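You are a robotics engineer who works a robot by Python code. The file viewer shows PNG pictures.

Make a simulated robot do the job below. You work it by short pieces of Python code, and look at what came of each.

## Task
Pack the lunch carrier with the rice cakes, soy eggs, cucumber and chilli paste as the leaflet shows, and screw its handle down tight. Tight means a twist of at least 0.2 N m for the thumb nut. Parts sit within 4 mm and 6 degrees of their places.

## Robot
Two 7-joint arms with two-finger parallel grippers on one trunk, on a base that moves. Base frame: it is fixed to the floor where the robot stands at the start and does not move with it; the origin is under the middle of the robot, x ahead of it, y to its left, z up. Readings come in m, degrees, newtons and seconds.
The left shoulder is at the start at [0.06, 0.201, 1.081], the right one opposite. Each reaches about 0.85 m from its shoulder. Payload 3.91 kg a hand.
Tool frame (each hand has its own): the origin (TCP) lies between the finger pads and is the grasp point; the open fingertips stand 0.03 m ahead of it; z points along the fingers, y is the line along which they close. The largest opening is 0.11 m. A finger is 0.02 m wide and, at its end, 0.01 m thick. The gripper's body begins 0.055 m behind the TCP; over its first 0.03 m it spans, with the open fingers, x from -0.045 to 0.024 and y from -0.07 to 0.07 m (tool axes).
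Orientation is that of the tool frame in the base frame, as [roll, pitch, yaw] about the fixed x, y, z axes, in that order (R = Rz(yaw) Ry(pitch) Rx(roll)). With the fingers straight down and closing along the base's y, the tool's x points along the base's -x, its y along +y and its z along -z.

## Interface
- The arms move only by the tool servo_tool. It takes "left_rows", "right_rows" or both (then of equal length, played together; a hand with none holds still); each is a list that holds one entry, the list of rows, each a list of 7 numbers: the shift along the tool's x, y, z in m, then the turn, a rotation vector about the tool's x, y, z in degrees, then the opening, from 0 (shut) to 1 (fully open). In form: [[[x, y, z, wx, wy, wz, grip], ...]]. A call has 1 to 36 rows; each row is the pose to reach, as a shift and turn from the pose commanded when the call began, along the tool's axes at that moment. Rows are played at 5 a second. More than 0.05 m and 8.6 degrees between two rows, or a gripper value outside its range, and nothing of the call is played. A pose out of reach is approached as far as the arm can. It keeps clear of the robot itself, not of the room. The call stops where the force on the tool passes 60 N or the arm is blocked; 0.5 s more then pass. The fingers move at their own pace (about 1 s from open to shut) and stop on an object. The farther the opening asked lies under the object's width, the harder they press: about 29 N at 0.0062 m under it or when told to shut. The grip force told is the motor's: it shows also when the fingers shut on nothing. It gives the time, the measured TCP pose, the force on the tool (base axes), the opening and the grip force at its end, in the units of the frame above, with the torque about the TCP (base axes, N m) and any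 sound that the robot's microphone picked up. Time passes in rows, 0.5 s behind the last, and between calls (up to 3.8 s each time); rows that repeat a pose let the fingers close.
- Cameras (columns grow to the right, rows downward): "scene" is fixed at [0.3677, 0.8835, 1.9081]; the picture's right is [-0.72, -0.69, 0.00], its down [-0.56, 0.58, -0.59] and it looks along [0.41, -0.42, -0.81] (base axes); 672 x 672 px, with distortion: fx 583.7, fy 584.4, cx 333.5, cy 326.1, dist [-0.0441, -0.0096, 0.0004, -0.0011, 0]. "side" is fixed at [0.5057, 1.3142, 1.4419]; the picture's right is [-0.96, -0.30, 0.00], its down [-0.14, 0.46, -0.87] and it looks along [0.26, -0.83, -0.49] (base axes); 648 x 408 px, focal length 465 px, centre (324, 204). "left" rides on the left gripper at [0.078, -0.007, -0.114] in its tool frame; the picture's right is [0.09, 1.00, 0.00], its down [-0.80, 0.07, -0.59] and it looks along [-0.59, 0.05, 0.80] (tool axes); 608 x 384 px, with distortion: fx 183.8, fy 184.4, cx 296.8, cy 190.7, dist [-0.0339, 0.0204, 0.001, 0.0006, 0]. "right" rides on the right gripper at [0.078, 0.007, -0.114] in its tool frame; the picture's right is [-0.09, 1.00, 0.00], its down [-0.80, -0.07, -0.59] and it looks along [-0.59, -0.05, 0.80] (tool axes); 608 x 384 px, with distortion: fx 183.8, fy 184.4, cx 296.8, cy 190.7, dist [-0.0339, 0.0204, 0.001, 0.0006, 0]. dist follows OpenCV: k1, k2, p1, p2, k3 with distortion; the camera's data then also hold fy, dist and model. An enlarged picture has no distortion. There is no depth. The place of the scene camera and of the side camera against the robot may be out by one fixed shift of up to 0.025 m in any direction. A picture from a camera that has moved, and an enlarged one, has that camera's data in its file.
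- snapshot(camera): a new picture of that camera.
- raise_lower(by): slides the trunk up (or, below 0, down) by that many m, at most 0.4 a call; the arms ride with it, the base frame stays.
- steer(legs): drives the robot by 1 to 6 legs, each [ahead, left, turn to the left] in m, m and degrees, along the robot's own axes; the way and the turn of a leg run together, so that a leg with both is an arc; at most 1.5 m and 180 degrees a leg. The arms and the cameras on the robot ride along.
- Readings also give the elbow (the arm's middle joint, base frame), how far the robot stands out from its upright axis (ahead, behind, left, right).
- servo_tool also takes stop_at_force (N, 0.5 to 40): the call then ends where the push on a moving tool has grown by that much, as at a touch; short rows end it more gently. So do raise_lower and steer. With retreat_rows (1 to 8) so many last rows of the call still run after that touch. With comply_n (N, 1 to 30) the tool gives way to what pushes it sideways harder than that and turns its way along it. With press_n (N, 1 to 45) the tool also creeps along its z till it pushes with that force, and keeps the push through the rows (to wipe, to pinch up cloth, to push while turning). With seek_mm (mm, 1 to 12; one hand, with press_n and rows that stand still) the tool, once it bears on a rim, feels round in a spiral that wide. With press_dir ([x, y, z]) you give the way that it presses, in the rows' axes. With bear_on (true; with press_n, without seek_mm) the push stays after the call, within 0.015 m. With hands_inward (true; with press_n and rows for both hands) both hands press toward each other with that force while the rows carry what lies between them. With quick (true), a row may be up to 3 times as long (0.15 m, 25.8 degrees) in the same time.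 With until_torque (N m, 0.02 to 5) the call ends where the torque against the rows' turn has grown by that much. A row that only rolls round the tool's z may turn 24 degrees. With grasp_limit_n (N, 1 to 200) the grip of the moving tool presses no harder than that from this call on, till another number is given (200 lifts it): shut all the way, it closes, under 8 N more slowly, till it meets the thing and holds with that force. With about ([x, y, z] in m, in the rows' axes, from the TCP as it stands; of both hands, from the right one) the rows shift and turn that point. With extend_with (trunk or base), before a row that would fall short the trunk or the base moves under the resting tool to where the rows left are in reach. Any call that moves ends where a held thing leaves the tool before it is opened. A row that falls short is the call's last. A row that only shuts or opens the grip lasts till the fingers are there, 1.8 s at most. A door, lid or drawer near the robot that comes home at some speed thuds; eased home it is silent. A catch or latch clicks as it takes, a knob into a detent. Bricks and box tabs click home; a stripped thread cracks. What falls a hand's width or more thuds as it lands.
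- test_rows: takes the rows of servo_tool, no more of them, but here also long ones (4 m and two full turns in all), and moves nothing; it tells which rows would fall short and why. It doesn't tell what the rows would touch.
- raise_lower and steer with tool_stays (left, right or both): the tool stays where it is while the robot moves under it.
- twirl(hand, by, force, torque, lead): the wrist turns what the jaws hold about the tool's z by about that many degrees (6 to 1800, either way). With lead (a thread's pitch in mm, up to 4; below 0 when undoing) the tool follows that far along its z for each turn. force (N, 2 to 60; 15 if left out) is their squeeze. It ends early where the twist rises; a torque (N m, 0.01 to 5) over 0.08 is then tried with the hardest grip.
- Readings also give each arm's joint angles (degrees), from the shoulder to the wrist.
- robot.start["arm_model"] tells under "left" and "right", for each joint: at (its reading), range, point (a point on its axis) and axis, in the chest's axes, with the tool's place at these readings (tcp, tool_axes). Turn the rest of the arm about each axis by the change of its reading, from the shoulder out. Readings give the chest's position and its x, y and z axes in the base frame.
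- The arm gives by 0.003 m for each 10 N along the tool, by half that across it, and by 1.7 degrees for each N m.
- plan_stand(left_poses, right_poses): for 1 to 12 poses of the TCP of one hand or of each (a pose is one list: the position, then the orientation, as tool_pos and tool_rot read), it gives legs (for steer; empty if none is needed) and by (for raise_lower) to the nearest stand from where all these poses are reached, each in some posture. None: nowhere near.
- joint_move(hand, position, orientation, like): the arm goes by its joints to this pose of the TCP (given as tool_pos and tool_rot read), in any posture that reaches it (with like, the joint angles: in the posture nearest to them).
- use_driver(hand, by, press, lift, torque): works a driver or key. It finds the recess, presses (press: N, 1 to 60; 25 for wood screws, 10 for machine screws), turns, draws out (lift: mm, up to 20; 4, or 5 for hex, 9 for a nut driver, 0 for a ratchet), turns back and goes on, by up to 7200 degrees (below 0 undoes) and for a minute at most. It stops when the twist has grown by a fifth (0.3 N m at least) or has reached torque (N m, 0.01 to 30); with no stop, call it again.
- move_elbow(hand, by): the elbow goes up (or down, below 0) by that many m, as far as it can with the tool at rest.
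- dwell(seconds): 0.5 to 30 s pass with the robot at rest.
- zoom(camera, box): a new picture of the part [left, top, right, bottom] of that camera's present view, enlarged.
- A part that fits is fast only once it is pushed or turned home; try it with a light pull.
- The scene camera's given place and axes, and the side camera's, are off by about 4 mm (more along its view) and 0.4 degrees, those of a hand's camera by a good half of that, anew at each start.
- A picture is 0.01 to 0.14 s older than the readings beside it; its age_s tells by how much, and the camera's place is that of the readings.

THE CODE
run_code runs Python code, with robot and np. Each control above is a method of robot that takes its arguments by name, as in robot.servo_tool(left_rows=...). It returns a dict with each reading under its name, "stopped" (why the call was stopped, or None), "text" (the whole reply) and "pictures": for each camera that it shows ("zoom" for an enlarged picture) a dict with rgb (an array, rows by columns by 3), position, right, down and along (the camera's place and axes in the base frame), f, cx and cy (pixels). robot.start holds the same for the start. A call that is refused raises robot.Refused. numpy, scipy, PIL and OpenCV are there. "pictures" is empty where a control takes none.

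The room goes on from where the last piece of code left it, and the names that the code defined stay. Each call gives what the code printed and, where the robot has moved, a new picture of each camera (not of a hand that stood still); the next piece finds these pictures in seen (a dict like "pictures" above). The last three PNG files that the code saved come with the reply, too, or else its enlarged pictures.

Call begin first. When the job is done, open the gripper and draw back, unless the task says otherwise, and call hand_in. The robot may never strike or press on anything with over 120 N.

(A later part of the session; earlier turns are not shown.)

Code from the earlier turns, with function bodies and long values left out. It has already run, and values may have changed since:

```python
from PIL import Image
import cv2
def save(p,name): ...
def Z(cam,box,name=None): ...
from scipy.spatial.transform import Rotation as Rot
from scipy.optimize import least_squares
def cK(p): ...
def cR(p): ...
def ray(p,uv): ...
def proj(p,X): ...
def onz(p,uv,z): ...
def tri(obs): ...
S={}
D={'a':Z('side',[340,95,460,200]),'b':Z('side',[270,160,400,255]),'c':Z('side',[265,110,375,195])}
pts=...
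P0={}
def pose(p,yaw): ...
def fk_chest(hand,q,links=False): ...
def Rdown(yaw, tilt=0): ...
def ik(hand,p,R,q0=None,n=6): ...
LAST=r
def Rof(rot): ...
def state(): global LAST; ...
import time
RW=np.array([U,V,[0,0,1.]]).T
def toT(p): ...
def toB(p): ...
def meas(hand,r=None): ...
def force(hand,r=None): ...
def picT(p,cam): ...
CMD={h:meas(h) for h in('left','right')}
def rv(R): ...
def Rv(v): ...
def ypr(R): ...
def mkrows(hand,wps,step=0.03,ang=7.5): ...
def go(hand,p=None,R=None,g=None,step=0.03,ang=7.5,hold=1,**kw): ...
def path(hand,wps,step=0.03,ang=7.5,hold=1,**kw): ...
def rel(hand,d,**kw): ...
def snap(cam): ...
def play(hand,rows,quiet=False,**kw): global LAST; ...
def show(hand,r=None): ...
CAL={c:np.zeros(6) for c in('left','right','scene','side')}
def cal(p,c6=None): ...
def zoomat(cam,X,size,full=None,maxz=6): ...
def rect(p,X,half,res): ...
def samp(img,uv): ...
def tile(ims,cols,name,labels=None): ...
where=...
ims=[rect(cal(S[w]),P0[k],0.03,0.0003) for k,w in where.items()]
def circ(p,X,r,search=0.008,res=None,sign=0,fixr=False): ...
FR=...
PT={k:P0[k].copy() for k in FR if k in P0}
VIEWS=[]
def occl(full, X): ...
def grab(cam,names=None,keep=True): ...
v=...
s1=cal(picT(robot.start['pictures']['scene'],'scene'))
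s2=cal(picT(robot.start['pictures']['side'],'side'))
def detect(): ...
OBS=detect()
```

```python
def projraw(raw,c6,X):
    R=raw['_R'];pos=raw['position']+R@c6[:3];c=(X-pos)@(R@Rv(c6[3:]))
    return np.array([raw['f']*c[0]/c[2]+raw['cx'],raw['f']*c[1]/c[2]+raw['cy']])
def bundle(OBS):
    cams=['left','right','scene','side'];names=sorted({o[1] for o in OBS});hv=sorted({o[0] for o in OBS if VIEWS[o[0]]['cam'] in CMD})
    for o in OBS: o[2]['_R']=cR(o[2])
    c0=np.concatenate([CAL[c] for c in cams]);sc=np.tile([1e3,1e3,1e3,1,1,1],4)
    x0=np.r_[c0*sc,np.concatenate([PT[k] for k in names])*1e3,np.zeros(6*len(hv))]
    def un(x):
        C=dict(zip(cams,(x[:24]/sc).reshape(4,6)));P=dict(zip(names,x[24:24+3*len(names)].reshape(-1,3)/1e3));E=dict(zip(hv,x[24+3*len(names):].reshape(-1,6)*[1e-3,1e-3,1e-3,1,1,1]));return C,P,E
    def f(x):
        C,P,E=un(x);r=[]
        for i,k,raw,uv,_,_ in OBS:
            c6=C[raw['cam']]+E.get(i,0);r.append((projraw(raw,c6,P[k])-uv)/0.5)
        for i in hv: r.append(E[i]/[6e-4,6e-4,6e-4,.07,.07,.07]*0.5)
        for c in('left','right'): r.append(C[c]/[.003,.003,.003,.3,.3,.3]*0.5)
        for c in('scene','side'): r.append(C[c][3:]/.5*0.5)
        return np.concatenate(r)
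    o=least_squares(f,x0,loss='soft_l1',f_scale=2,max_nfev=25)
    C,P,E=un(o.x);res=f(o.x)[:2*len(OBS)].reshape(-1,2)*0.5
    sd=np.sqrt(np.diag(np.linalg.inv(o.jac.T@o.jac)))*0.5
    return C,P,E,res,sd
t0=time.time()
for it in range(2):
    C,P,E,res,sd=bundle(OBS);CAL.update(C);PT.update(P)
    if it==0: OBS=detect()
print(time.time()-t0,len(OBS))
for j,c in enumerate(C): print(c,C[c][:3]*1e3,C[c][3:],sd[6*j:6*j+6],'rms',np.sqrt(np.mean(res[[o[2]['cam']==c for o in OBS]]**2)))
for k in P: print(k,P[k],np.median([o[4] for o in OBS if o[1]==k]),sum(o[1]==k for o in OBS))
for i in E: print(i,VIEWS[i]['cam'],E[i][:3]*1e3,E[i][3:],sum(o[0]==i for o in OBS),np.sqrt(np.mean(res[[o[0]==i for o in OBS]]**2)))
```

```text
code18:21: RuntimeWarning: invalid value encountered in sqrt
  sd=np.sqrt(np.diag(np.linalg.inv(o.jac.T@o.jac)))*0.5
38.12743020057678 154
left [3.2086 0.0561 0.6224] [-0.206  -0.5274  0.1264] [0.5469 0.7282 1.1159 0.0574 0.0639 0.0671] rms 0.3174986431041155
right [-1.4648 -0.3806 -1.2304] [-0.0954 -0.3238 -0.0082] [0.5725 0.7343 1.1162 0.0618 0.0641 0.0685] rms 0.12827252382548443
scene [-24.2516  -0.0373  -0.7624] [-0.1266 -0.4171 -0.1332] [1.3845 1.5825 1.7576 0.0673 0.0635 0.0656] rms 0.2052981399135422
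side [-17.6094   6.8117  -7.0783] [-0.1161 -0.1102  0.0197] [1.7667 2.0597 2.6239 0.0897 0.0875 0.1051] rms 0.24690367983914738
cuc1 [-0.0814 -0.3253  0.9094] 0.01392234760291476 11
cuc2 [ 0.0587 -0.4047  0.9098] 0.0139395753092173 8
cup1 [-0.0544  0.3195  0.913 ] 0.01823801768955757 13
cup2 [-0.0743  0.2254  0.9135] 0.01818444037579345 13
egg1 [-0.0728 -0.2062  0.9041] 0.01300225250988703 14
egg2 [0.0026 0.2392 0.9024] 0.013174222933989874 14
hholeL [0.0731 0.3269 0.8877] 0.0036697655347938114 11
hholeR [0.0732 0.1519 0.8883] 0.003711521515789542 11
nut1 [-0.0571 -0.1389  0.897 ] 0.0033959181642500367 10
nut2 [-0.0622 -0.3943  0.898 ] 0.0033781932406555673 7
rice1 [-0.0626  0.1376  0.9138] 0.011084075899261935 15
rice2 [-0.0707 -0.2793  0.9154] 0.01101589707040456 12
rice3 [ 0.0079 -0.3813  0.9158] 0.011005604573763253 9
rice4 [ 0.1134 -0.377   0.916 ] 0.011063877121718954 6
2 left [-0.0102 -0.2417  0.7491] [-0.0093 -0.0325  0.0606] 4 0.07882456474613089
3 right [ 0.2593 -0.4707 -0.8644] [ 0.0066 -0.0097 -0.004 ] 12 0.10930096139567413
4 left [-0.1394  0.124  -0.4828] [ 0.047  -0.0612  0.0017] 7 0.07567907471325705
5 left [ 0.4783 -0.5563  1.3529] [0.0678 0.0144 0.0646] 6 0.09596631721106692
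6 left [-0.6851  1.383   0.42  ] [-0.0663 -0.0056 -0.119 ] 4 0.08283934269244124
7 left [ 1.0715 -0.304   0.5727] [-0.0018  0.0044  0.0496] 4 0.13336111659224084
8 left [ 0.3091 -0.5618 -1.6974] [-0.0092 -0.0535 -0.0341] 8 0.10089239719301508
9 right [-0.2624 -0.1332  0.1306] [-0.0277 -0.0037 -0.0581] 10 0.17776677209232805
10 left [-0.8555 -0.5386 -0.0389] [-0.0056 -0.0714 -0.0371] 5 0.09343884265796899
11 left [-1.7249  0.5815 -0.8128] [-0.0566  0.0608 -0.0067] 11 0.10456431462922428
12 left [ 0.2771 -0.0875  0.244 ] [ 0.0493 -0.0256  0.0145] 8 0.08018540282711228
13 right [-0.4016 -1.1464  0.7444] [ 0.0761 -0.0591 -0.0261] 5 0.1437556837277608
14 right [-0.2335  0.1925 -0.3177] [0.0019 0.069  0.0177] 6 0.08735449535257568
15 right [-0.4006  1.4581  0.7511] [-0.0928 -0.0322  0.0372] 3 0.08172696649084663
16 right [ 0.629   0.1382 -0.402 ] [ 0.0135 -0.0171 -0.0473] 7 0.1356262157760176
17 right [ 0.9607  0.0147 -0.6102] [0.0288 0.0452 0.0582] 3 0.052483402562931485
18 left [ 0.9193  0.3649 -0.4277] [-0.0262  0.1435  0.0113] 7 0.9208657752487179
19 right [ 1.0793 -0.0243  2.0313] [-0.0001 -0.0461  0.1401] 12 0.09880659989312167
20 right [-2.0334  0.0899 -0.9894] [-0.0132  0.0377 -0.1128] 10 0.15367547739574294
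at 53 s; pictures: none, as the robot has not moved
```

```python
HE={}
for h in CMD:
    a=[];b=[]
    for v in VIEWS:
        if v['cam']==h:
            raw=v['full']['raw'];p,R=v['tool'];a.append(R.T@(raw['position']-p));b.append(R.T@cR(raw))
    HE[h]=(np.mean(a,0),Rot.from_matrix(b).mean().as_matrix());print(h,HE[h][0],np.std(a,0))
def toolprior(v):
    # camera pose implied by the tool reading, as a correction in the raw camera frame
    raw=v['full']['raw'];p,R=v['tool'];Rc=cR(raw);t,Rh=HE[v['cam']]
    return np.r_[Rc.T@(p+R@t-raw['position']),rv(Rc.T@R@Rh)]
SAME=[('rice1','rice2'),('rice1','rice3'),('rice1','rice4'),('egg1','egg2'),('cup1','cup2'),('cuc1','cuc2'),('nut1','nut2'),('hholeL','hholeR')]
def bundle(OBS):
    cams=['left','right','scene','side'];names=sorted({o[1] for o in OBS});hv=sorted({o[0] for o in OBS if VIEWS[o[0]]['cam'] in CMD})
    for o in OBS: o[2]['_R']=cR(o[2])
    TP={i:toolprior(VIEWS[i]) for i in hv}
    c0=np.concatenate([CAL[c] for c in cams]);sc=np.tile([1e3,1e3,1e3,1,1,1],4)
    x0=np.r_[c0*sc,np.concatenate([PT[k] for k in names])*1e3,np.concatenate([E.get(i,np.zeros(6))*sc[:6] for i in hv])]
    def un(x):
        C=dict(zip(cams,(x[:24]/sc).reshape(4,6)));P=dict(zip(names,x[24:24+3*len(names)].reshape(-1,3)/1e3));E=dict(zip(hv,x[24+3*len(names):].reshape(-1,6)*[1e-3,1e-3,1e-3,1,1,1]));return C,P,E
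    def f(x):
        C,P,E=un(x);r=[]
        for i,k,raw,uv,_,_ in OBS:
            c6=C[raw['cam']]+E.get(i,0);r.append((projraw(raw,c6,P[k])-uv)/0.25)
        for i in hv: r.append((E[i]-TP[i]/2)/[5e-4,5e-4,5e-4,.05,.05,.05])
        for c in('left','right'): r.append(C[c]/[.003,.003,.003,.3,.3,.3])
        for a,b in SAME: r.append([(P[a][2]-P[b][2])/1e-4])
        return np.concatenate(r)
    o=least_squares(f,x0,max_nfev=10)
    C,P,E2=un(o.x);res=f(o.x)[:2*len(OBS)].reshape(-1,2)*0.25
    sd=np.sqrt(np.diag(np.linalg.inv(o.jac.T@o.jac)))
    return C,P,E2,res,sd,TP
OBS=[o for o,e in zip(OBS,res) if np.linalg.norm(e)<1]
C,P,E,res,sd,TP=bundle(OBS);CAL.update(C);PT.update(P)
for j,c in enumerate(C): print(c,C[c][:3]*1e3,C[c][3:],sd[6*j:6*j+6],'rms',np.sqrt(np.mean(res[[o[2]['cam']==c for o in OBS]]**2)))
for k in P: print(k,P[k])
for i in E:
    v=VIEWS[i];raw=v['full']['raw'];Rc=cR(raw)
    t,Rh=HE[v['cam']];Rt=Rc@Rv(E[i][3:])@Rh.T;pt=raw['position']+Rc@E[i][:3]-Rt@t
    print(i,v['cam'],np.round(Rc@(E[i]-TP[i]/2)[:3]*1e3,1),np.round(Rc@(E[i]-TP[i]/2)[3:],2),' true-cmd',np.round((pt-v['cmd'][0])*1e3,1),np.round(rv(Rt@v['cmd'][1].T),2))
def recal(z,e=0):
    q=dict(z['raw']) if 'raw' in z else dict(z);q['rgb']=z['rgb'];return cal(q,CAL[q['cam']]+e)
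tile([rect(recal(S['green']),(0.205,0.098,0.932),0.11,0.0004),rect(recal(S['red']),(0.2,-0.148,0.932),0.11,0.0004),rect(recal(S['yel']),(0.04,-0.26,0.932),0.11,0.0004),rect(recal(S['base']),(0,0,0.889),0.11,0.0004)],2,'a.png')
```

```text
left [ 0.0776 -0.0071 -0.1135] [0.0006 0.0008 0.0011]
right [ 0.0774  0.0073 -0.1144] [0.001  0.0008 0.0012]
left [ 0.5111  1.5223 -1.628 ] [-0.1846 -0.2985  0.0931] [0.38   0.5838 0.9174 0.0395 0.0391 0.0479] rms 0.09598215289482188
right [-2.0116  1.2465 -1.7215] [-0.0656 -0.0686 -0.0266] [0.3854 0.5941 0.9202 0.0413 0.0378 0.0486] rms 0.12898016844249835
scene [-17.5311  -5.3191   3.1326] [-0.2584 -0.6311 -0.1577] [1.0174 1.0282 1.4257 0.041  0.0465 0.046 ] rms 0.19875952050606344
side [-14.2251   0.3409   5.2462] [-0.1982 -0.1609  0.0105] [1.5221 1.45   2.2169 0.0661 0.0769 0.0924] rms 0.13245535306143363
cuc1 [-0.0802 -0.3238  0.9124]
cuc2 [ 0.0592 -0.4024  0.9124]
cup1 [-0.0551  0.3169  0.9185]
cup2 [-0.0746  0.2234  0.9186]
egg1 [-0.072  -0.2054  0.9076]
egg2 [0.0017 0.2374 0.9076]
hholeL [0.0715 0.3247 0.8933]
hholeR [0.0721 0.1508 0.8933]
nut1 [-0.0566 -0.1384  0.9008]
nut2 [-0.061  -0.3923  0.9008]
rice1 [-0.0628  0.1363  0.9186]
rice2 [-0.0697 -0.2781  0.9186]
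rice3 [ 0.0086 -0.3792  0.9185]
rice4 [ 0.1135 -0.3748  0.9186]
2 left [ 0.1  0.3 -0.2] [ 0.01 -0.   -0.06]  true-cmd [-0.6 -0.3 -2.2] [ 0.17 -0.1   0.04]
3 right [-0.4 -0.   0.5] [ 0.02 -0.02 -0.02]  true-cmd [1.2 0.1 0.7] [ 0.04 -0.06 -0.02]
4 left [-0.1 -0.2 -0.4] [-0.04  0.02 -0.06]  true-cmd [-0.2 -1.  -1.9] [ 0.14 -0.17  0.03]
5 left [ 0.  -0.1 -0.4] [ 0.02  0.03 -0.05]  true-cmd [-1.   0.3 -2.4] [-0.19 -0.28  0.05]
6 left [-0.3 -0.4  0.4] [-0.02  0.01  0.12]  true-cmd [-0.3 -0.5 -2.4] [-0.16 -0.18  0.16]
7 left [0.  0.3 0.2] [-0.01  0.01 -0.04]  true-cmd [-0.1  0.2 -1.8] [-0.07 -0.43 -0.04]
8 left [ 0.  -0.6  1. ] [-0.02 -0.03  0.01]  true-cmd [ 0.2 -1.2 -1.4] [-0.09 -0.24  0.04]
9 right [ 0.1 -0.1 -0.7] [ 0.01 -0.02  0.  ]  true-cmd [-0.2  1.3  0. ] [-0.05  0.17  0.08]
10 left [ 0.  -0.2 -0. ] [-0.03  0.02 -0.01]  true-cmd [ 0.8 -0.5 -2.3] [ 0.07 -0.17 -0.07]
11 left [ 0.1 -0.4 -0.4] [ 0.03 -0.01  0.1 ]  true-cmd [ 1.4 -0.7 -2.3] [ 0.06 -0.2  -0.07]
12 left [-0.1  0.1 -0.1] [ 0.02  0.01 -0.02]  true-cmd [-1.4 -0.2 -3.3] [-0.18 -0.22  0.11]
13 right [-0.3  0.1 -0.9] [-0.01  0.04 -0.04]  true-cmd [-0.4  0.   0.5] [-0.08  0.2   0.06]
14 right [0.3 0.7 0.4] [ 0.04 -0.    0.06]  true-cmd [-0.4  0.5  1. ] [ 0.04  0.3  -0.18]
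15 right [ 0.1  0.6 -0.2] [ 0.02 -0.   -0.05]  true-cmd [ 0.1 -0.2  1.2] [ 0.06 -0.07  0.17]
16 right [-0.2 -0.2 -0.4] [-0.05 -0.02  0.07]  true-cmd [-0.1 -0.7  0.9] [-0.2  -0.01  0.24]
17 right [0.2 0.2 0.5] [ 0.01 -0.01  0.01]  true-cmd [-1.4 -0.2  2. ] [-0.02 -0.22  0.08]
18 left [0.1 0.7 0.1] [ 0.04 -0.02  0.02]  true-cmd [-0.3 -0.4 -3.7] [-0.13 -0.23  0.1 ]
19 right [ 0.6  0.  -0.3] [-0.   -0.04 -0.07]  true-cmd [ 0.7  0.  -0.5] [ 0.02 -0.17  0.07]
20 right [-0.3 -0.8  0.9] [-0.02  0.03  0.03]  true-cmd [ 1.1 -0.6  1.4] [-0.21 -0.01 -0.04]
at 53 s; pictures: a.png
```

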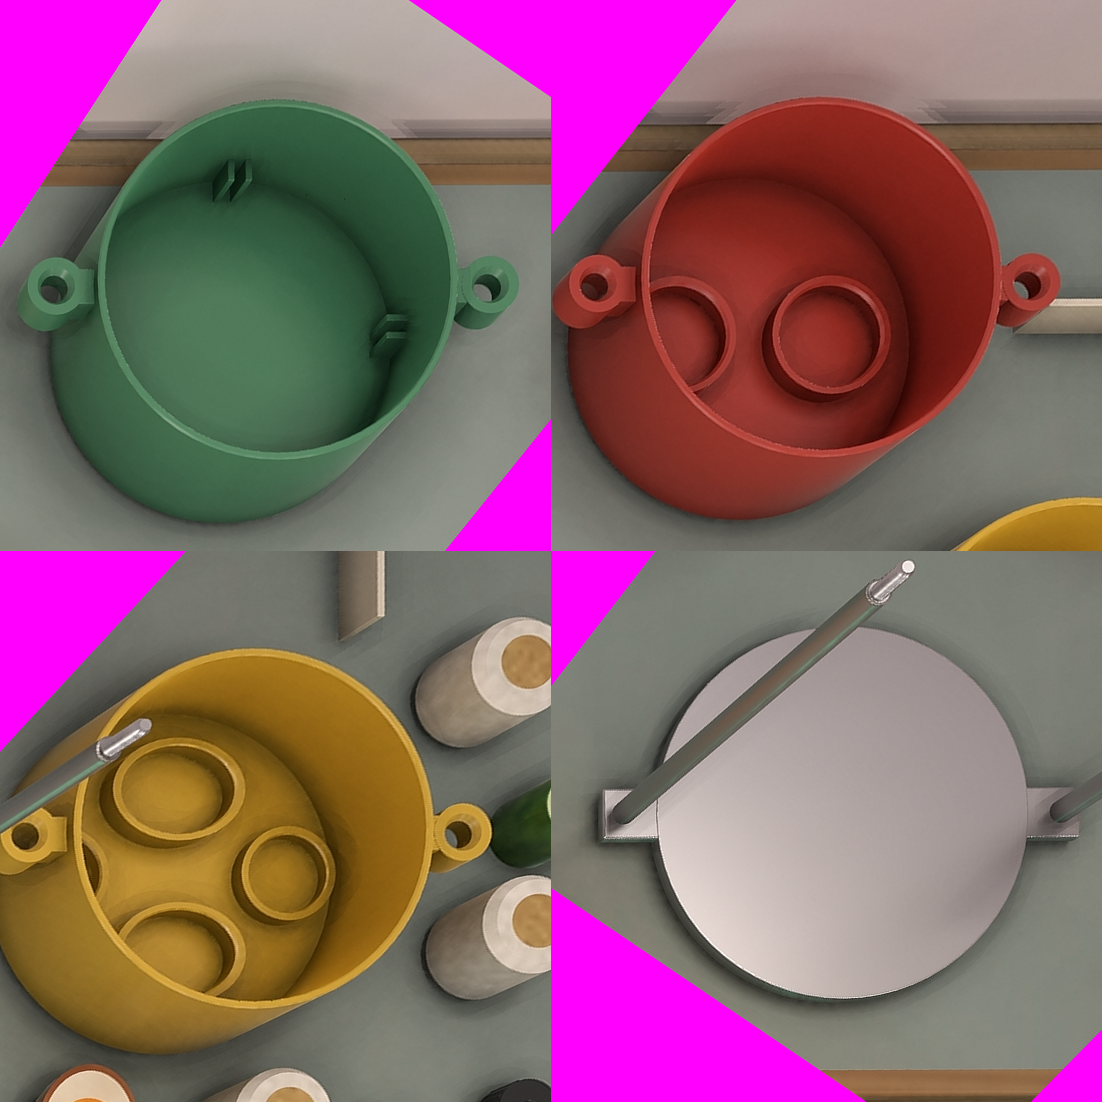

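```python
def locate(pics,X,r,search=0.005,it=3,verbose=True,**kw):
    X=np.array(X,float)
    for i in range(it):
        o=[circ(p,X,r,search=search,**kw) for p in pics]
        X,e=tri([(p,proj(p,a[0])) for p,a in zip(pics,o)]);search=min(search,0.003)
    if verbose: print(X,'miss mm',np.round(e*1e3,2),'r',np.round([a[1]*1e3 for a in o],2),'inl',np.round([a[3] for a in o],2))
    return X
S={k:recal(v) for k,v in S.items()};D={k:recal(v) for k,v in D.items()}
for k,o in pts.items():
    sk=[a for a,b in {**S,**D}.items()]
    ob=[]
    for p,uv in o:
        q=cal(picT(p,'scene' if p['rgb'].shape[0]==672 else 'side'));ob.append((q,uv))
    X,e=tri(ob);P0[k]=X;print(k,X,np.round(e*1e3,1))
for nm,ps,X,r in [('base',[S['base'],D['a']],(0,0,0.894),0.074),('green',[S['green'],D['c']],(0.202,0.097,0.937),0.071),('red',[S['red'],D['c']],(0.199,-0.148,0.937),0.071),('yel',[S['yel'],D['a']],(0.037,-0.252,0.937),0.071)]:
    print(nm,end=' ');locate(ps,X,r,res=0.0003)
tile([rect(S['lid'],(0.17,0.26,0.896),0.11,0.0004),rect(S['red'],(0.207,-0.33,0.908),0.11,0.0004)],2,'a.png')
```

```text
rodL_top [0.0026 0.0843 1.0715] [0.1 0.1]
rodR_top [ 0.0037 -0.0896  1.0712] [0. 0.]
rodL_sh [0.0022 0.0852 1.0571] [0.1 0.1]
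rodR_sh [ 0.0031 -0.0897  1.0565] [0.1 0.1]
rodL_b [0.0014 0.0855 0.8961] [0.3 0.3]
rodR_b [ 0.0017 -0.0878  0.8967] [0.4 0.4]
gL [0.2007 0.1856 0.933 ] [0.6 0.6]
gR [0.2025 0.0114 0.9318] [0.1 0.1]
rL [ 0.1981 -0.0573  0.932 ] [0.1 0.1]
rR [ 0.1986 -0.2314  0.9315] [0.5 0.5]
div [ 0.2064 -0.3246  0.9252] [0.1 0.1]
nut1 [-0.0566 -0.1378  0.902 ] [0.2 0.2]
nut2 [-0.0606 -0.3923  0.9011] [0.1 0.1]
egg1 [-0.072  -0.2042  0.9085] [0. 0.]
egg2 [0.0019 0.2374 0.9077] [0.2 0.2]
cup1 [-0.0545  0.3165  0.9183] [0. 0.]
cup2 [-0.074   0.2234  0.9184] [0.2 0.2]
cap1 [0.0073 0.3006 0.8979] [0.1 0.1]
cap2 [-0.0039  0.1641  0.8985] [0.1 0.1]
rice1 [-0.0631  0.137   0.9196] [0.1 0.1]
rice2 [-0.0688 -0.2784  0.9179] [0.5 0.5]
rice3 [ 0.0087 -0.3799  0.9186] [0.1 0.1]
rice4 [ 0.1145 -0.3754  0.9182] [0.3 0.3]
cuc1 [-0.0803 -0.3229  0.9136] [0.3 0.3]
cuc2 [ 0.0588 -0.4008  0.9134] [0.6 0.6]
hholeR [0.0726 0.1505 0.893 ] [0. 0.]
base [ 0.0025 -0.0026  0.8953] miss mm [0.06 0.06] r [73.88 74.15] inl [0.9  0.54]
green [0.2013 0.0992 0.9351] miss mm [0.92 0.92] r [71.05 70.27] inl [0.63 0.66]
red [ 0.1973 -0.1443  0.9341] miss mm [0.1 0.1] r [71.51 71.19] inl [0.63 0.64]
yel [ 0.0381 -0.2496  0.9341] miss mm [0.09 0.09] r [71.88 72.02] inl [0.94 0.73]
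at 53 s; pictures: a.png
```

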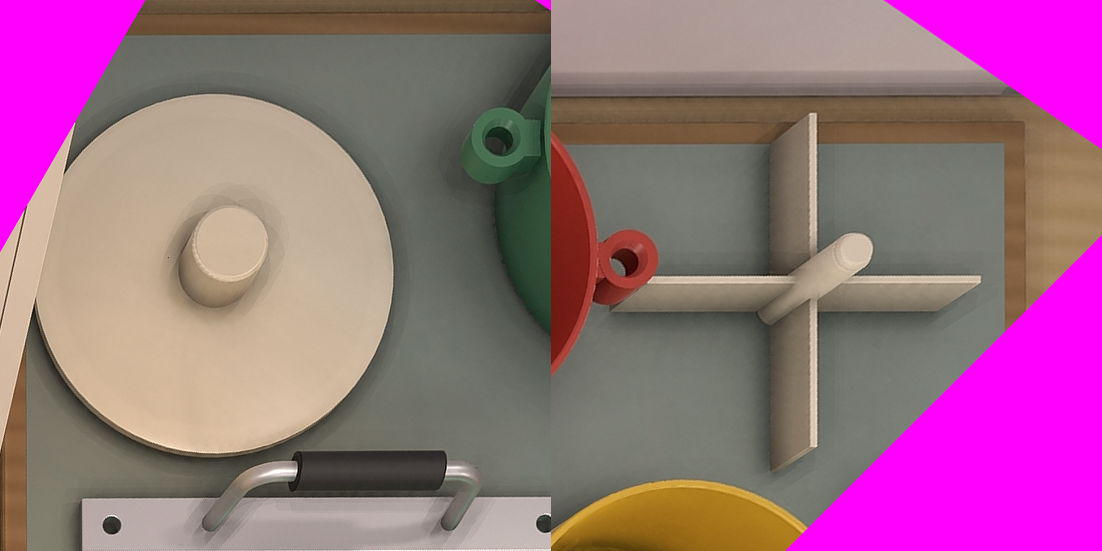

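```python
ZT=0.889
def clear(hand):
    q=LAST[hand+'_joint angles'];T,Rt,pts=fk_chest(hand,q,True)
    A=np.array(LAST['chest axes']);c=np.array(LAST['chest position']);W=toT(pts@A.T+c)
    return W[3],W[5],toT(A@T+c)
go('left',(0.13,0.12,1.16),Rdown(-90),step=0.04);print(clear('left'))
go('left',(0.135,0.10,1.02),hold=2);print(clear('left'))
z=zoomat('left',(0.2,0.1,0.92),0.2);save(z,'a.png')
tile([rect(z,(0.2013,0.099,0.934),0.11,0.0003),rect(z,(0.2013,0.099,0.904),0.11,0.0003)],2,'b.png')
```

```text
left t=56 p [0.1293 0.1199 1.1575] rpy [  0.1  -0.1 -89.7] err mm [-0.7 -0.1 -2.5] F [-0.3  0.  -0.2] T [0.03 0.04 0.02] gap 0.11 gf 0.0 
(array([-0.2892,  0.2477,  1.366 ]), array([0.0138, 0.3225, 1.3663]), array([0.0152, 0.3223, 1.1613]))
left t=58 p [0.1372 0.1002 1.0208] rpy [  0.1  -0.2 -89.6] err mm [2.2 0.2 0.8] F [1.2 0.3 0.5] T [-0.    0.01 -0.02] gap 0.11 gf 0.1 
(array([-0.2559,  0.2491,  1.3441]), array([0.028 , 0.3075, 1.2286]), array([0.0295, 0.3073, 1.0236]))
at 59 s; pictures: scene, left, side, a.png, b.png
```

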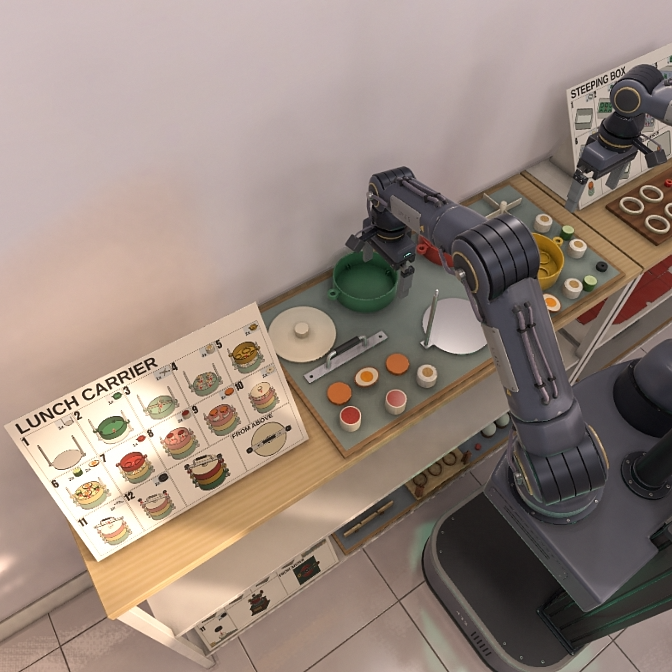

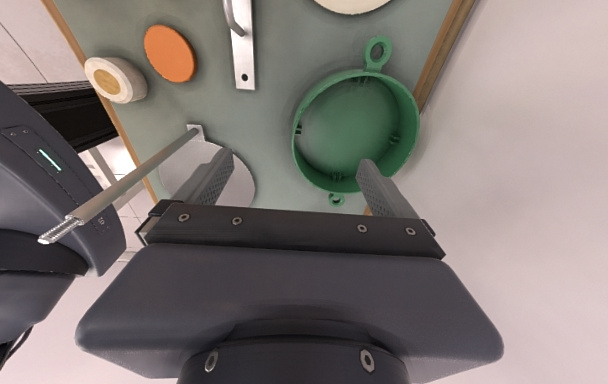

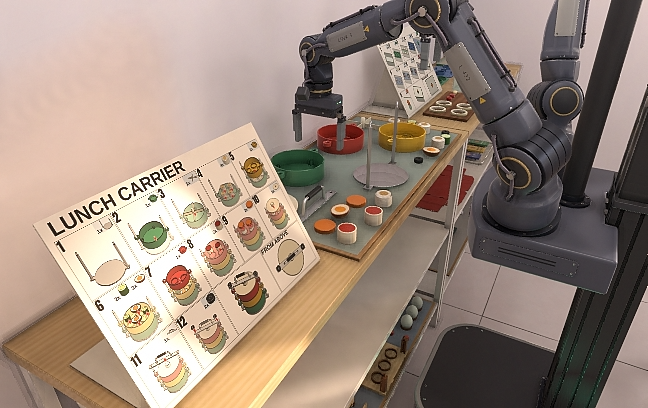

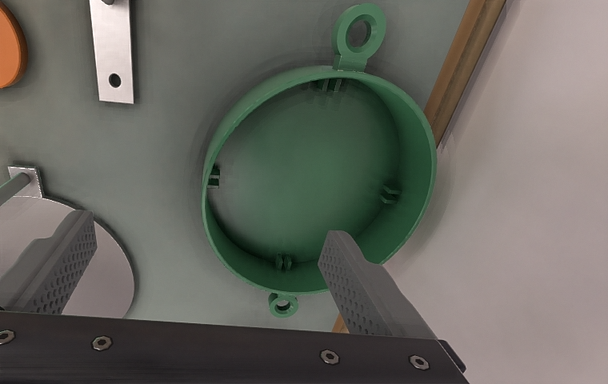

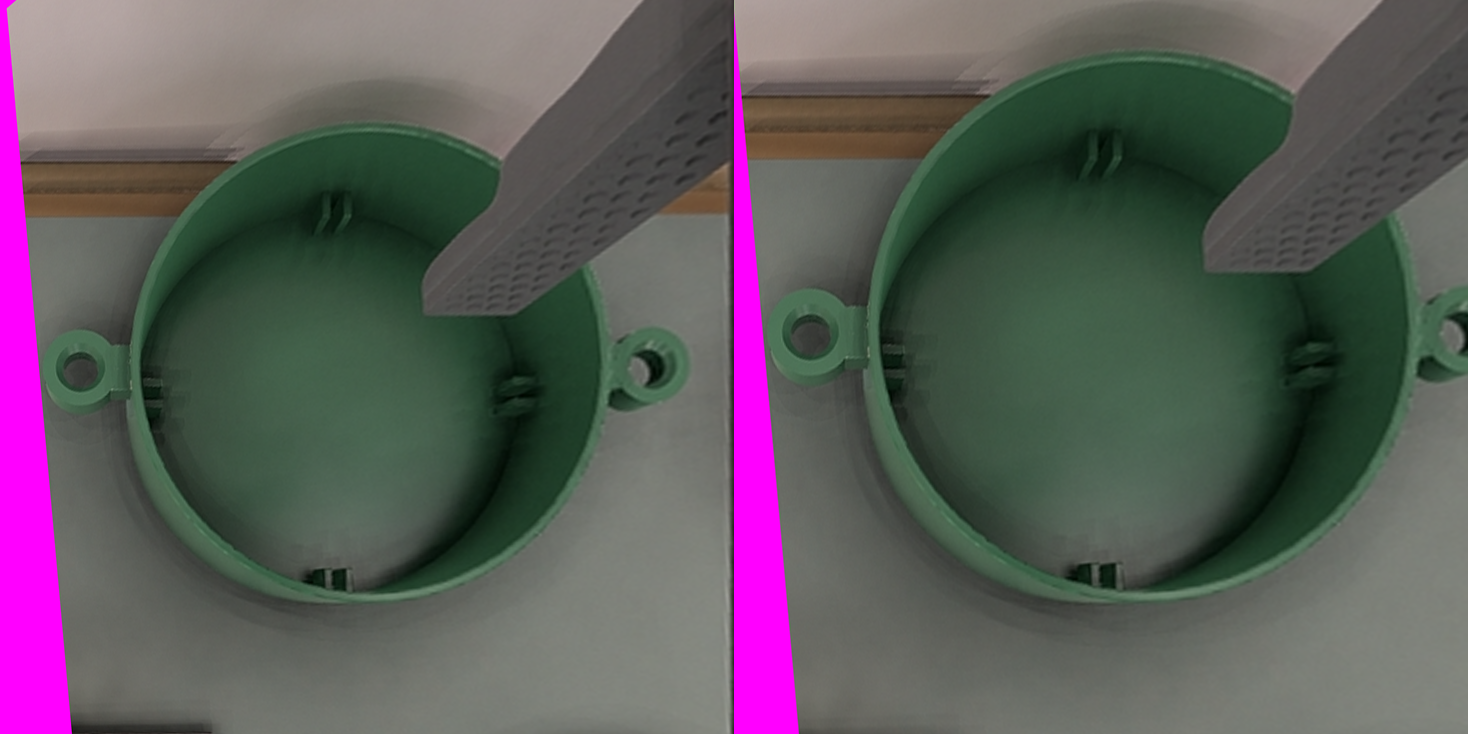

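```python
def clear(hand):
    q=LAST[hand+'_joint angles'];T,Rt,pts=fk_chest(hand,q,True)
    A=np.array(LAST['chest axes']);c=np.array(LAST['chest position']);W=toT(pts@A+c)
    return W[3],W[5],toT(T@A+c)
def toolcam(hand,full=None):
    """TCP pose as the mean of the tool reading and the camera's place"""
    raw=(full or cal(snap(hand)))['raw'];t,Rh=HE[hand];R2=cR(raw)@Rh.T;p2=raw['position']-R2@t
    p,R=meas(hand);return (p+p2)/2,R@Rv(rv(R.T@R2)/2)
go('left',(0.125,0.0,1.02),g=0.0,hold=2)
go('left',(0.125,0.0,0.932),hold=1,stop_at_force=5);print(clear('left'))
for i in range(14):
    r=rel('left',(0,0,-0.0015),quiet=True,hold=2);F=force('left')[0]
    print(round(CMD['left'][0][2],4),np.round(toolcam('left')[0],4),np.round(F,1))
    if F[2]>4: break
rel('left',(0,0,0.1))
```

```text
left t=60 p [ 0.1265 -0.0007  1.0179] rpy [ -0.    0.2 -89.9] err mm [ 1.5 -0.7 -2.1] F [-0.9  0.5 -0.8] T [-0.01 -0.    0.  ] gap 0.0001 gf 22.9 
left t=64 p [0.1273 0.001  0.9298] rpy [ -0.    0.2 -89.9] err mm [ 2.3  1.  -2.2] F [-0.9  0.  -0.2] T [ 0.01 -0.01  0.02] gap 0.0001 gf 22.3 
(array([-0.1152,  0.0999,  1.3072]), array([0.1264, 0.0006, 1.1364]), array([0.1266, 0.0009, 0.9314]))
0.9305 [0.1266 0.0006 0.9286] [-0.7 -1.3 -0.1]
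0.929 [0.1273 0.0001 0.9272] [-0.  -0.4  0. ]
0.9275 [ 0.127  -0.0005  0.9253] [ 0.4 -0.5  0.2]
0.926 [ 0.1262 -0.0007  0.9239] [ 0.8 -0.8  0. ]
0.9245 [ 0.1268 -0.0001  0.9227] [0.7 0.7 0.3]
0.923 [ 0.1263 -0.0006  0.9212] [ 0.9 -0.4 -0.6]
0.9215 [ 0.1266 -0.0016  0.9199] [-0.7 -0.1 -0.5]
0.92 [ 0.126  -0.0009  0.9188] [-0.6 -1.1  0.2]
0.9185 [ 0.1263 -0.0006  0.9191] [-0.8  0.5  2.3]
0.917 [ 0.1263 -0.0006  0.9191] [-1.4  0.1  3.8]
0.9155 [ 0.1263 -0.0006  0.9191] [-2.1  1.5  9.9]
left t=73 p [ 0.126  -0.0006  1.0156] rpy [  0.1   0.  -90. ] err mm [ 1.  -0.6  0.1] F [-0.2 -0.7  0.5] T [-0.02 -0.   -0.01] gap 0.0001 gf 22.7
at 73 s; pictures: scene, left, side
```

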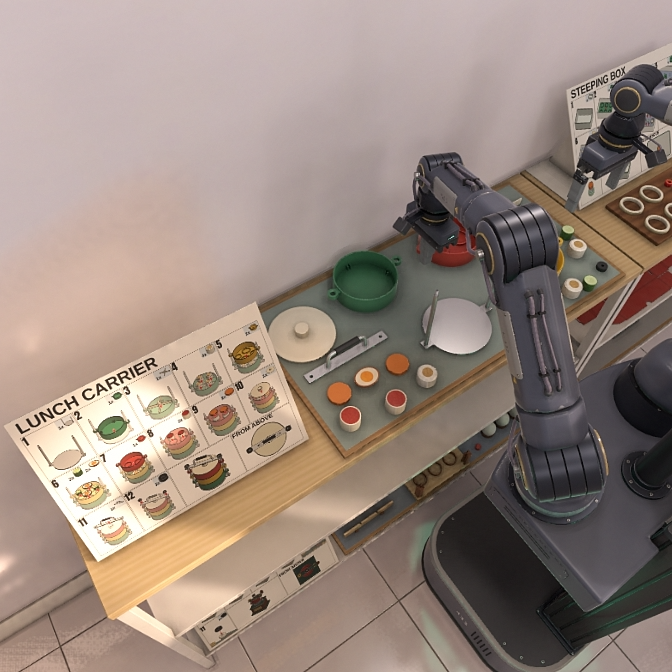

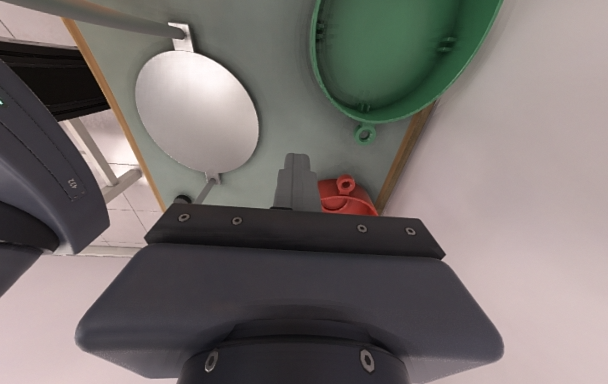

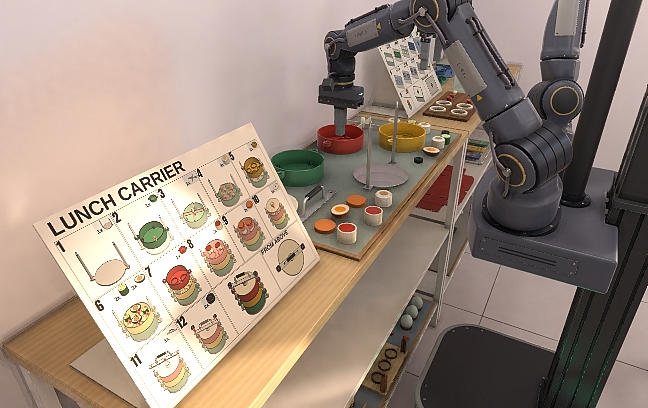

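```python
def settle(hand,p,R=None,n=2,tol=0.0007,quiet=False):
    p=np.array(p,float)
    for i in range(n+1):
        pm,Rm=toolcam(hand);d=p-pm;dr=rv(R@Rm.T) if R is not None else np.zeros(3)
        if i==n or (np.linalg.norm(d)<tol and np.linalg.norm(dr)<0.25): break
        go(hand,CMD[hand][0]+0.85*d,Rv(0.8*dr)@CMD[hand][1],hold=2,quiet=True)
    if not quiet: print('settled',pm,np.round(ypr(Rm),2),'off mm',np.round(-d*1e3,1))
    return pm,Rm
def grip(hand,g,limit=None,n=3):
    kw={} if limit is None else {'grasp_limit_n':limit}
    p,R=CMD[hand];return play(hand,[(p,R,g)]*n,**kw)
Rg=Rdown(-89.6)
go('left',(0.130,0.0987,1.0),Rg,g=0.026/0.11)
go('left',(0.130,0.0987,0.944),stop_at_force=5)
settle('left',(0.131,0.0987,0.942),Rg)
z=zoomat('left',(0.131,0.1,0.92),0.08);save(z,'a.png')
```

```text
left t=74 p [0.1289 0.0992 0.9986] rpy [  0.1   0.  -90. ] err mm [-1.1  0.5 -1.4] F [-0.1  0.3  0. ] T [ 0.01 -0.01 -0.04] gap 0.0259 gf 0.0 
left t=77 p [0.1288 0.0997 0.9437] rpy [  0.1   0.  -89.6] err mm [-1.2  1.  -0.3] F [-0.3  0.4  0. ] T [0.01 0.01 0.  ] gap 0.0259 gf 0.1 
settled [0.1312 0.097  0.9427] [  0.11  -0.   -89.59] off mm [ 0.2 -1.7  0.7]
at 79 s; pictures: scene, left, side, a.png
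```

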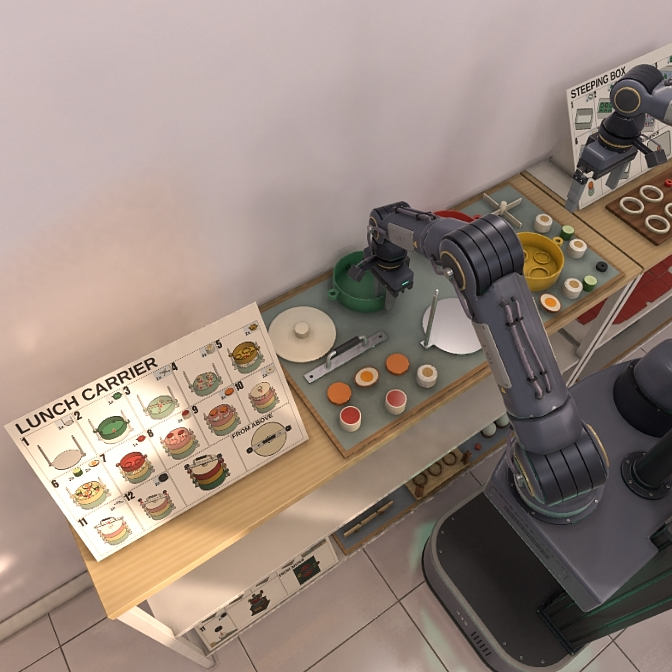

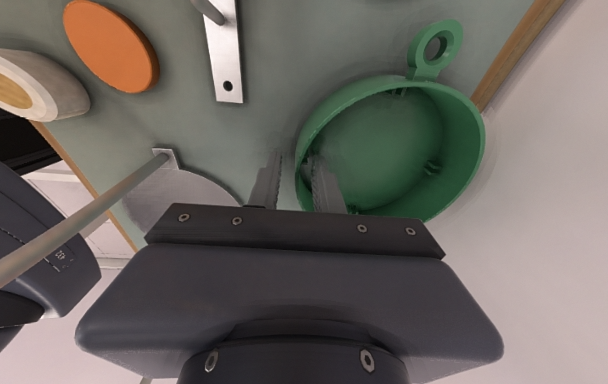

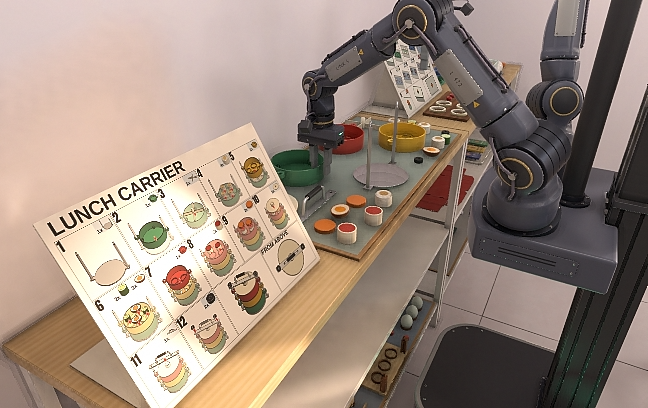

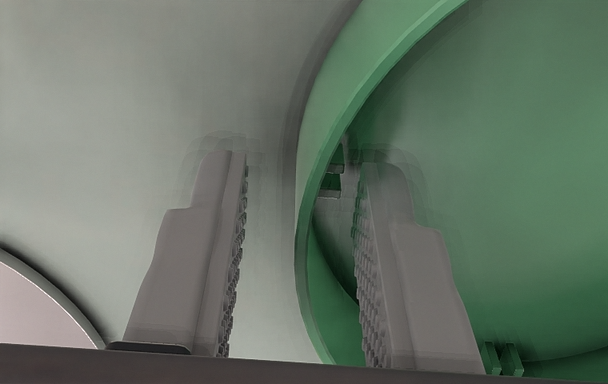

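```python
grip('left',0.0,n=4);state();show('left')
G0=zoomat('left',(0.2,0.13,0.93),0.2);T0=toolcam('left')
rel('left',(0,0,0.025),step=0.008,hold=5)
G1=zoomat('left',(0.2,0.13,0.955),0.2);T1=toolcam('left')
tile([rect(G0,(0.2013,0.099,0.934),0.11,0.0003),rect(G1,(0.2013,0.099,0.934+T1[0][2]-T0[0][2]),0.11,0.0003)],2,'a.png')
save(zoomat('side',(0.2,0.1,0.93),0.2),'b.png')
```

```text
left t=80 p [0.1319 0.097  0.9432] rpy [  0.    0.  -89.6] err mm [ 1.3 -0.5 -0.8] F [0.4 0.3 0. ] T [0.01 0.02 0.  ] gap 0.0041 gf 29.1 
left t=81 p [0.1319 0.097  0.9432] rpy [  0.    0.  -89.6] err mm [ 1.3 -0.5 -0.8] F [-0.   0.1  0.5] T [ 0.04 -0.03 -0.04] gap 0.0041 gf 29.1 
left t=83 p [0.131  0.099  0.9677] rpy [ -0.2  -0.1 -89.6] err mm [ 0.4  1.4 -1.3] F [-0.  -0.3 -1.4] T [0.01 0.16 0.02] gap 0.0041 gf 28.8
at 83 s; pictures: scene, left, side, a.png, b.png
```

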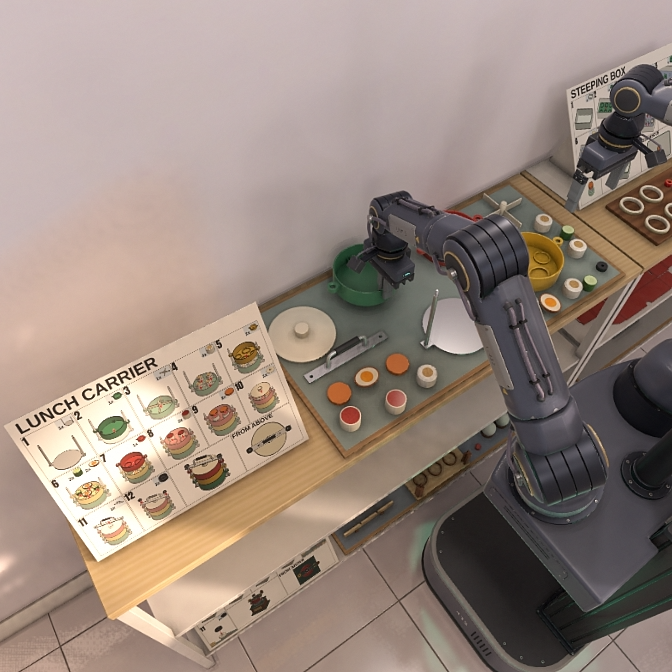

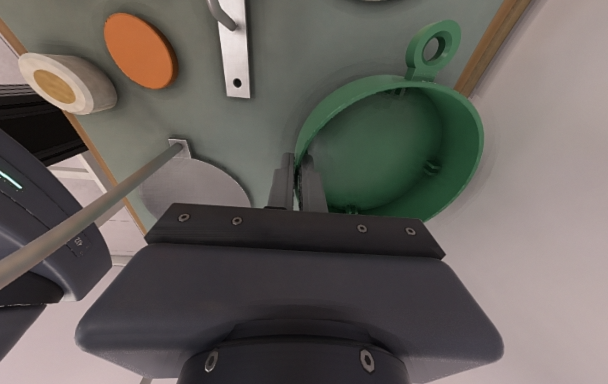

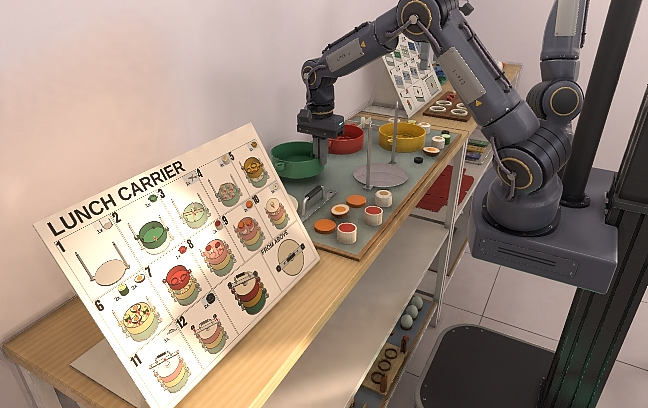

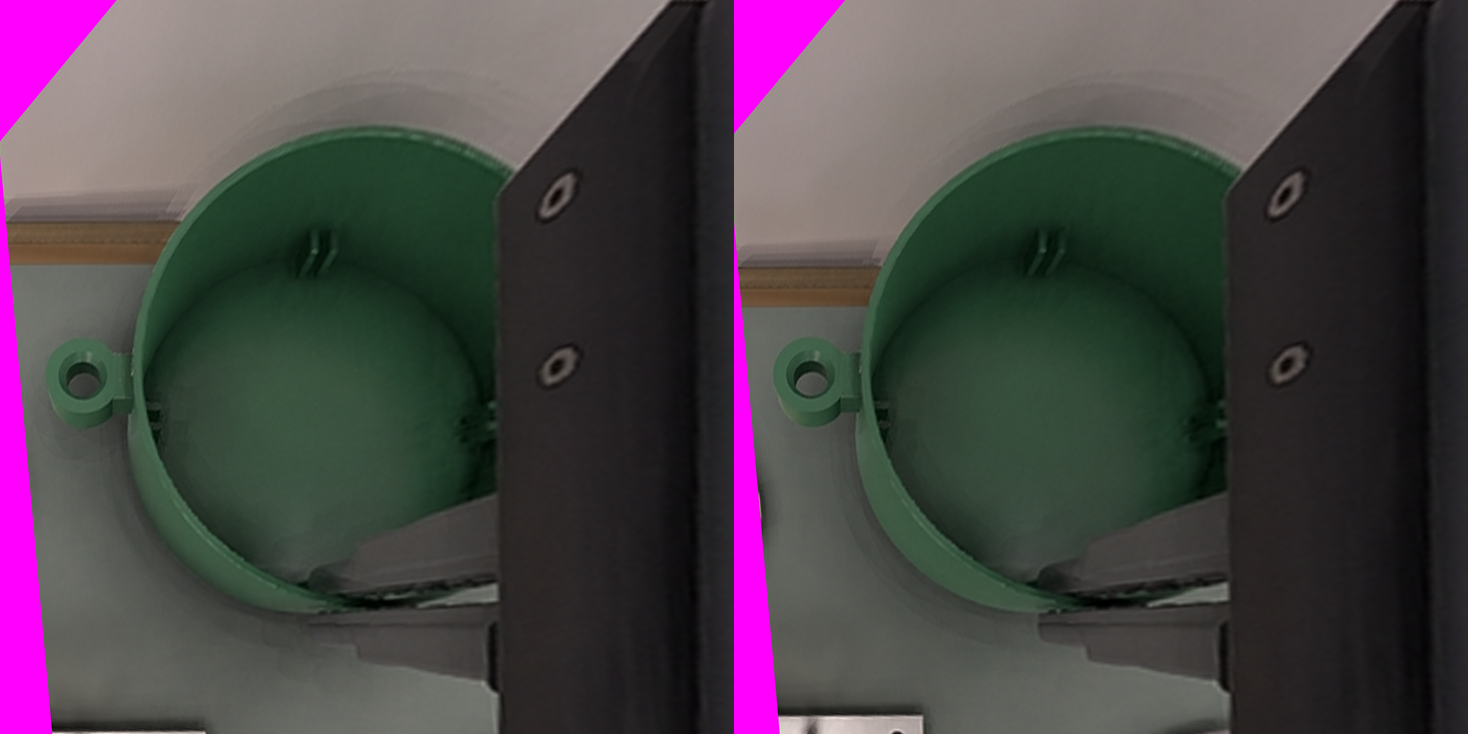

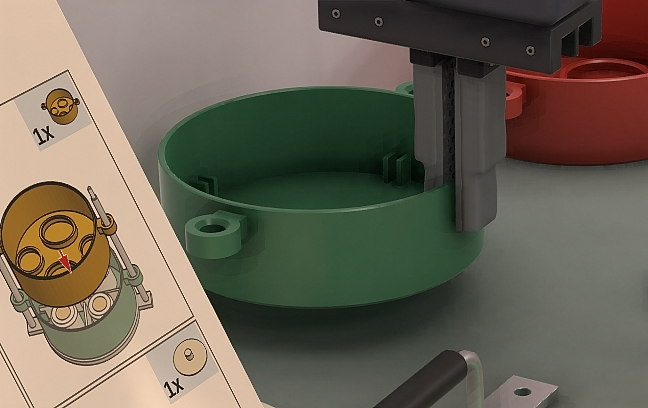

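```python
RODL=np.array([0.0024,0.0846,1.0713]);RODR=np.array([0.0033,-0.0894,1.0713]);CC=(RODL+RODR)/2
path('left',[((0.131,0.098,1.145),None),((CC[0]-0.0705,CC[1],1.145),Rdown(-89.7))],step=0.018)
go('left',(CC[0]-0.0705,CC[1],1.108),step=0.01,stop_at_force=4,hold=2)
go('right',(0.02,-0.235,1.11),Rdown(0),g=0.2,hold=2)
print(clear('left'),clear('right'))
zl=zoomat('left',RODL+[0,0,0.01],0.05);zr=zoomat('right',RODR+[0,0,0.01],0.05);zs=zoomat('side',CC,0.15)
save(zl,'a.png');save(zr,'b.png');save(zs,'c.png')
```

```text
left t=88 p [-0.0667 -0.0027  1.1433] rpy [  0.   -0.4 -89.7] err mm [ 1.  -0.3 -1.7] F [ 0.2 -0.2 -2.3] T [-0.01  0.13  0.  ] gap 0.0041 gf 28.8 
left t=90 p [-0.0682 -0.0015  1.106 ] rpy [  0.   -0.3 -89.6] err mm [-0.6  0.9 -2. ] F [-0.6 -0.  -2.3] T [-0.02  0.13  0.04] gap 0.0041 gf 28.9 
right t=91 p [ 0.0211 -0.2347  1.1093] rpy [ 0.1 -0.3 -0. ] err mm [ 1.1  0.3 -0.7] F [0.4 0.3 1. ] T [ 0.    0.   -0.01] gap 0.0216 gf 0.2 
(array([-0.2953,  0.1918,  1.4088]), array([-0.0691, -0.0001,  1.3119]), array([-0.0688, -0.0008,  1.1069])) (array([-0.2699, -0.3216,  1.398 ]), array([ 0.0184, -0.2341,  1.3166]), array([ 0.0195, -0.2336,  1.1116]))
at 91 s; pictures: scene, right, left, side, a.png, b.png, c.png
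```

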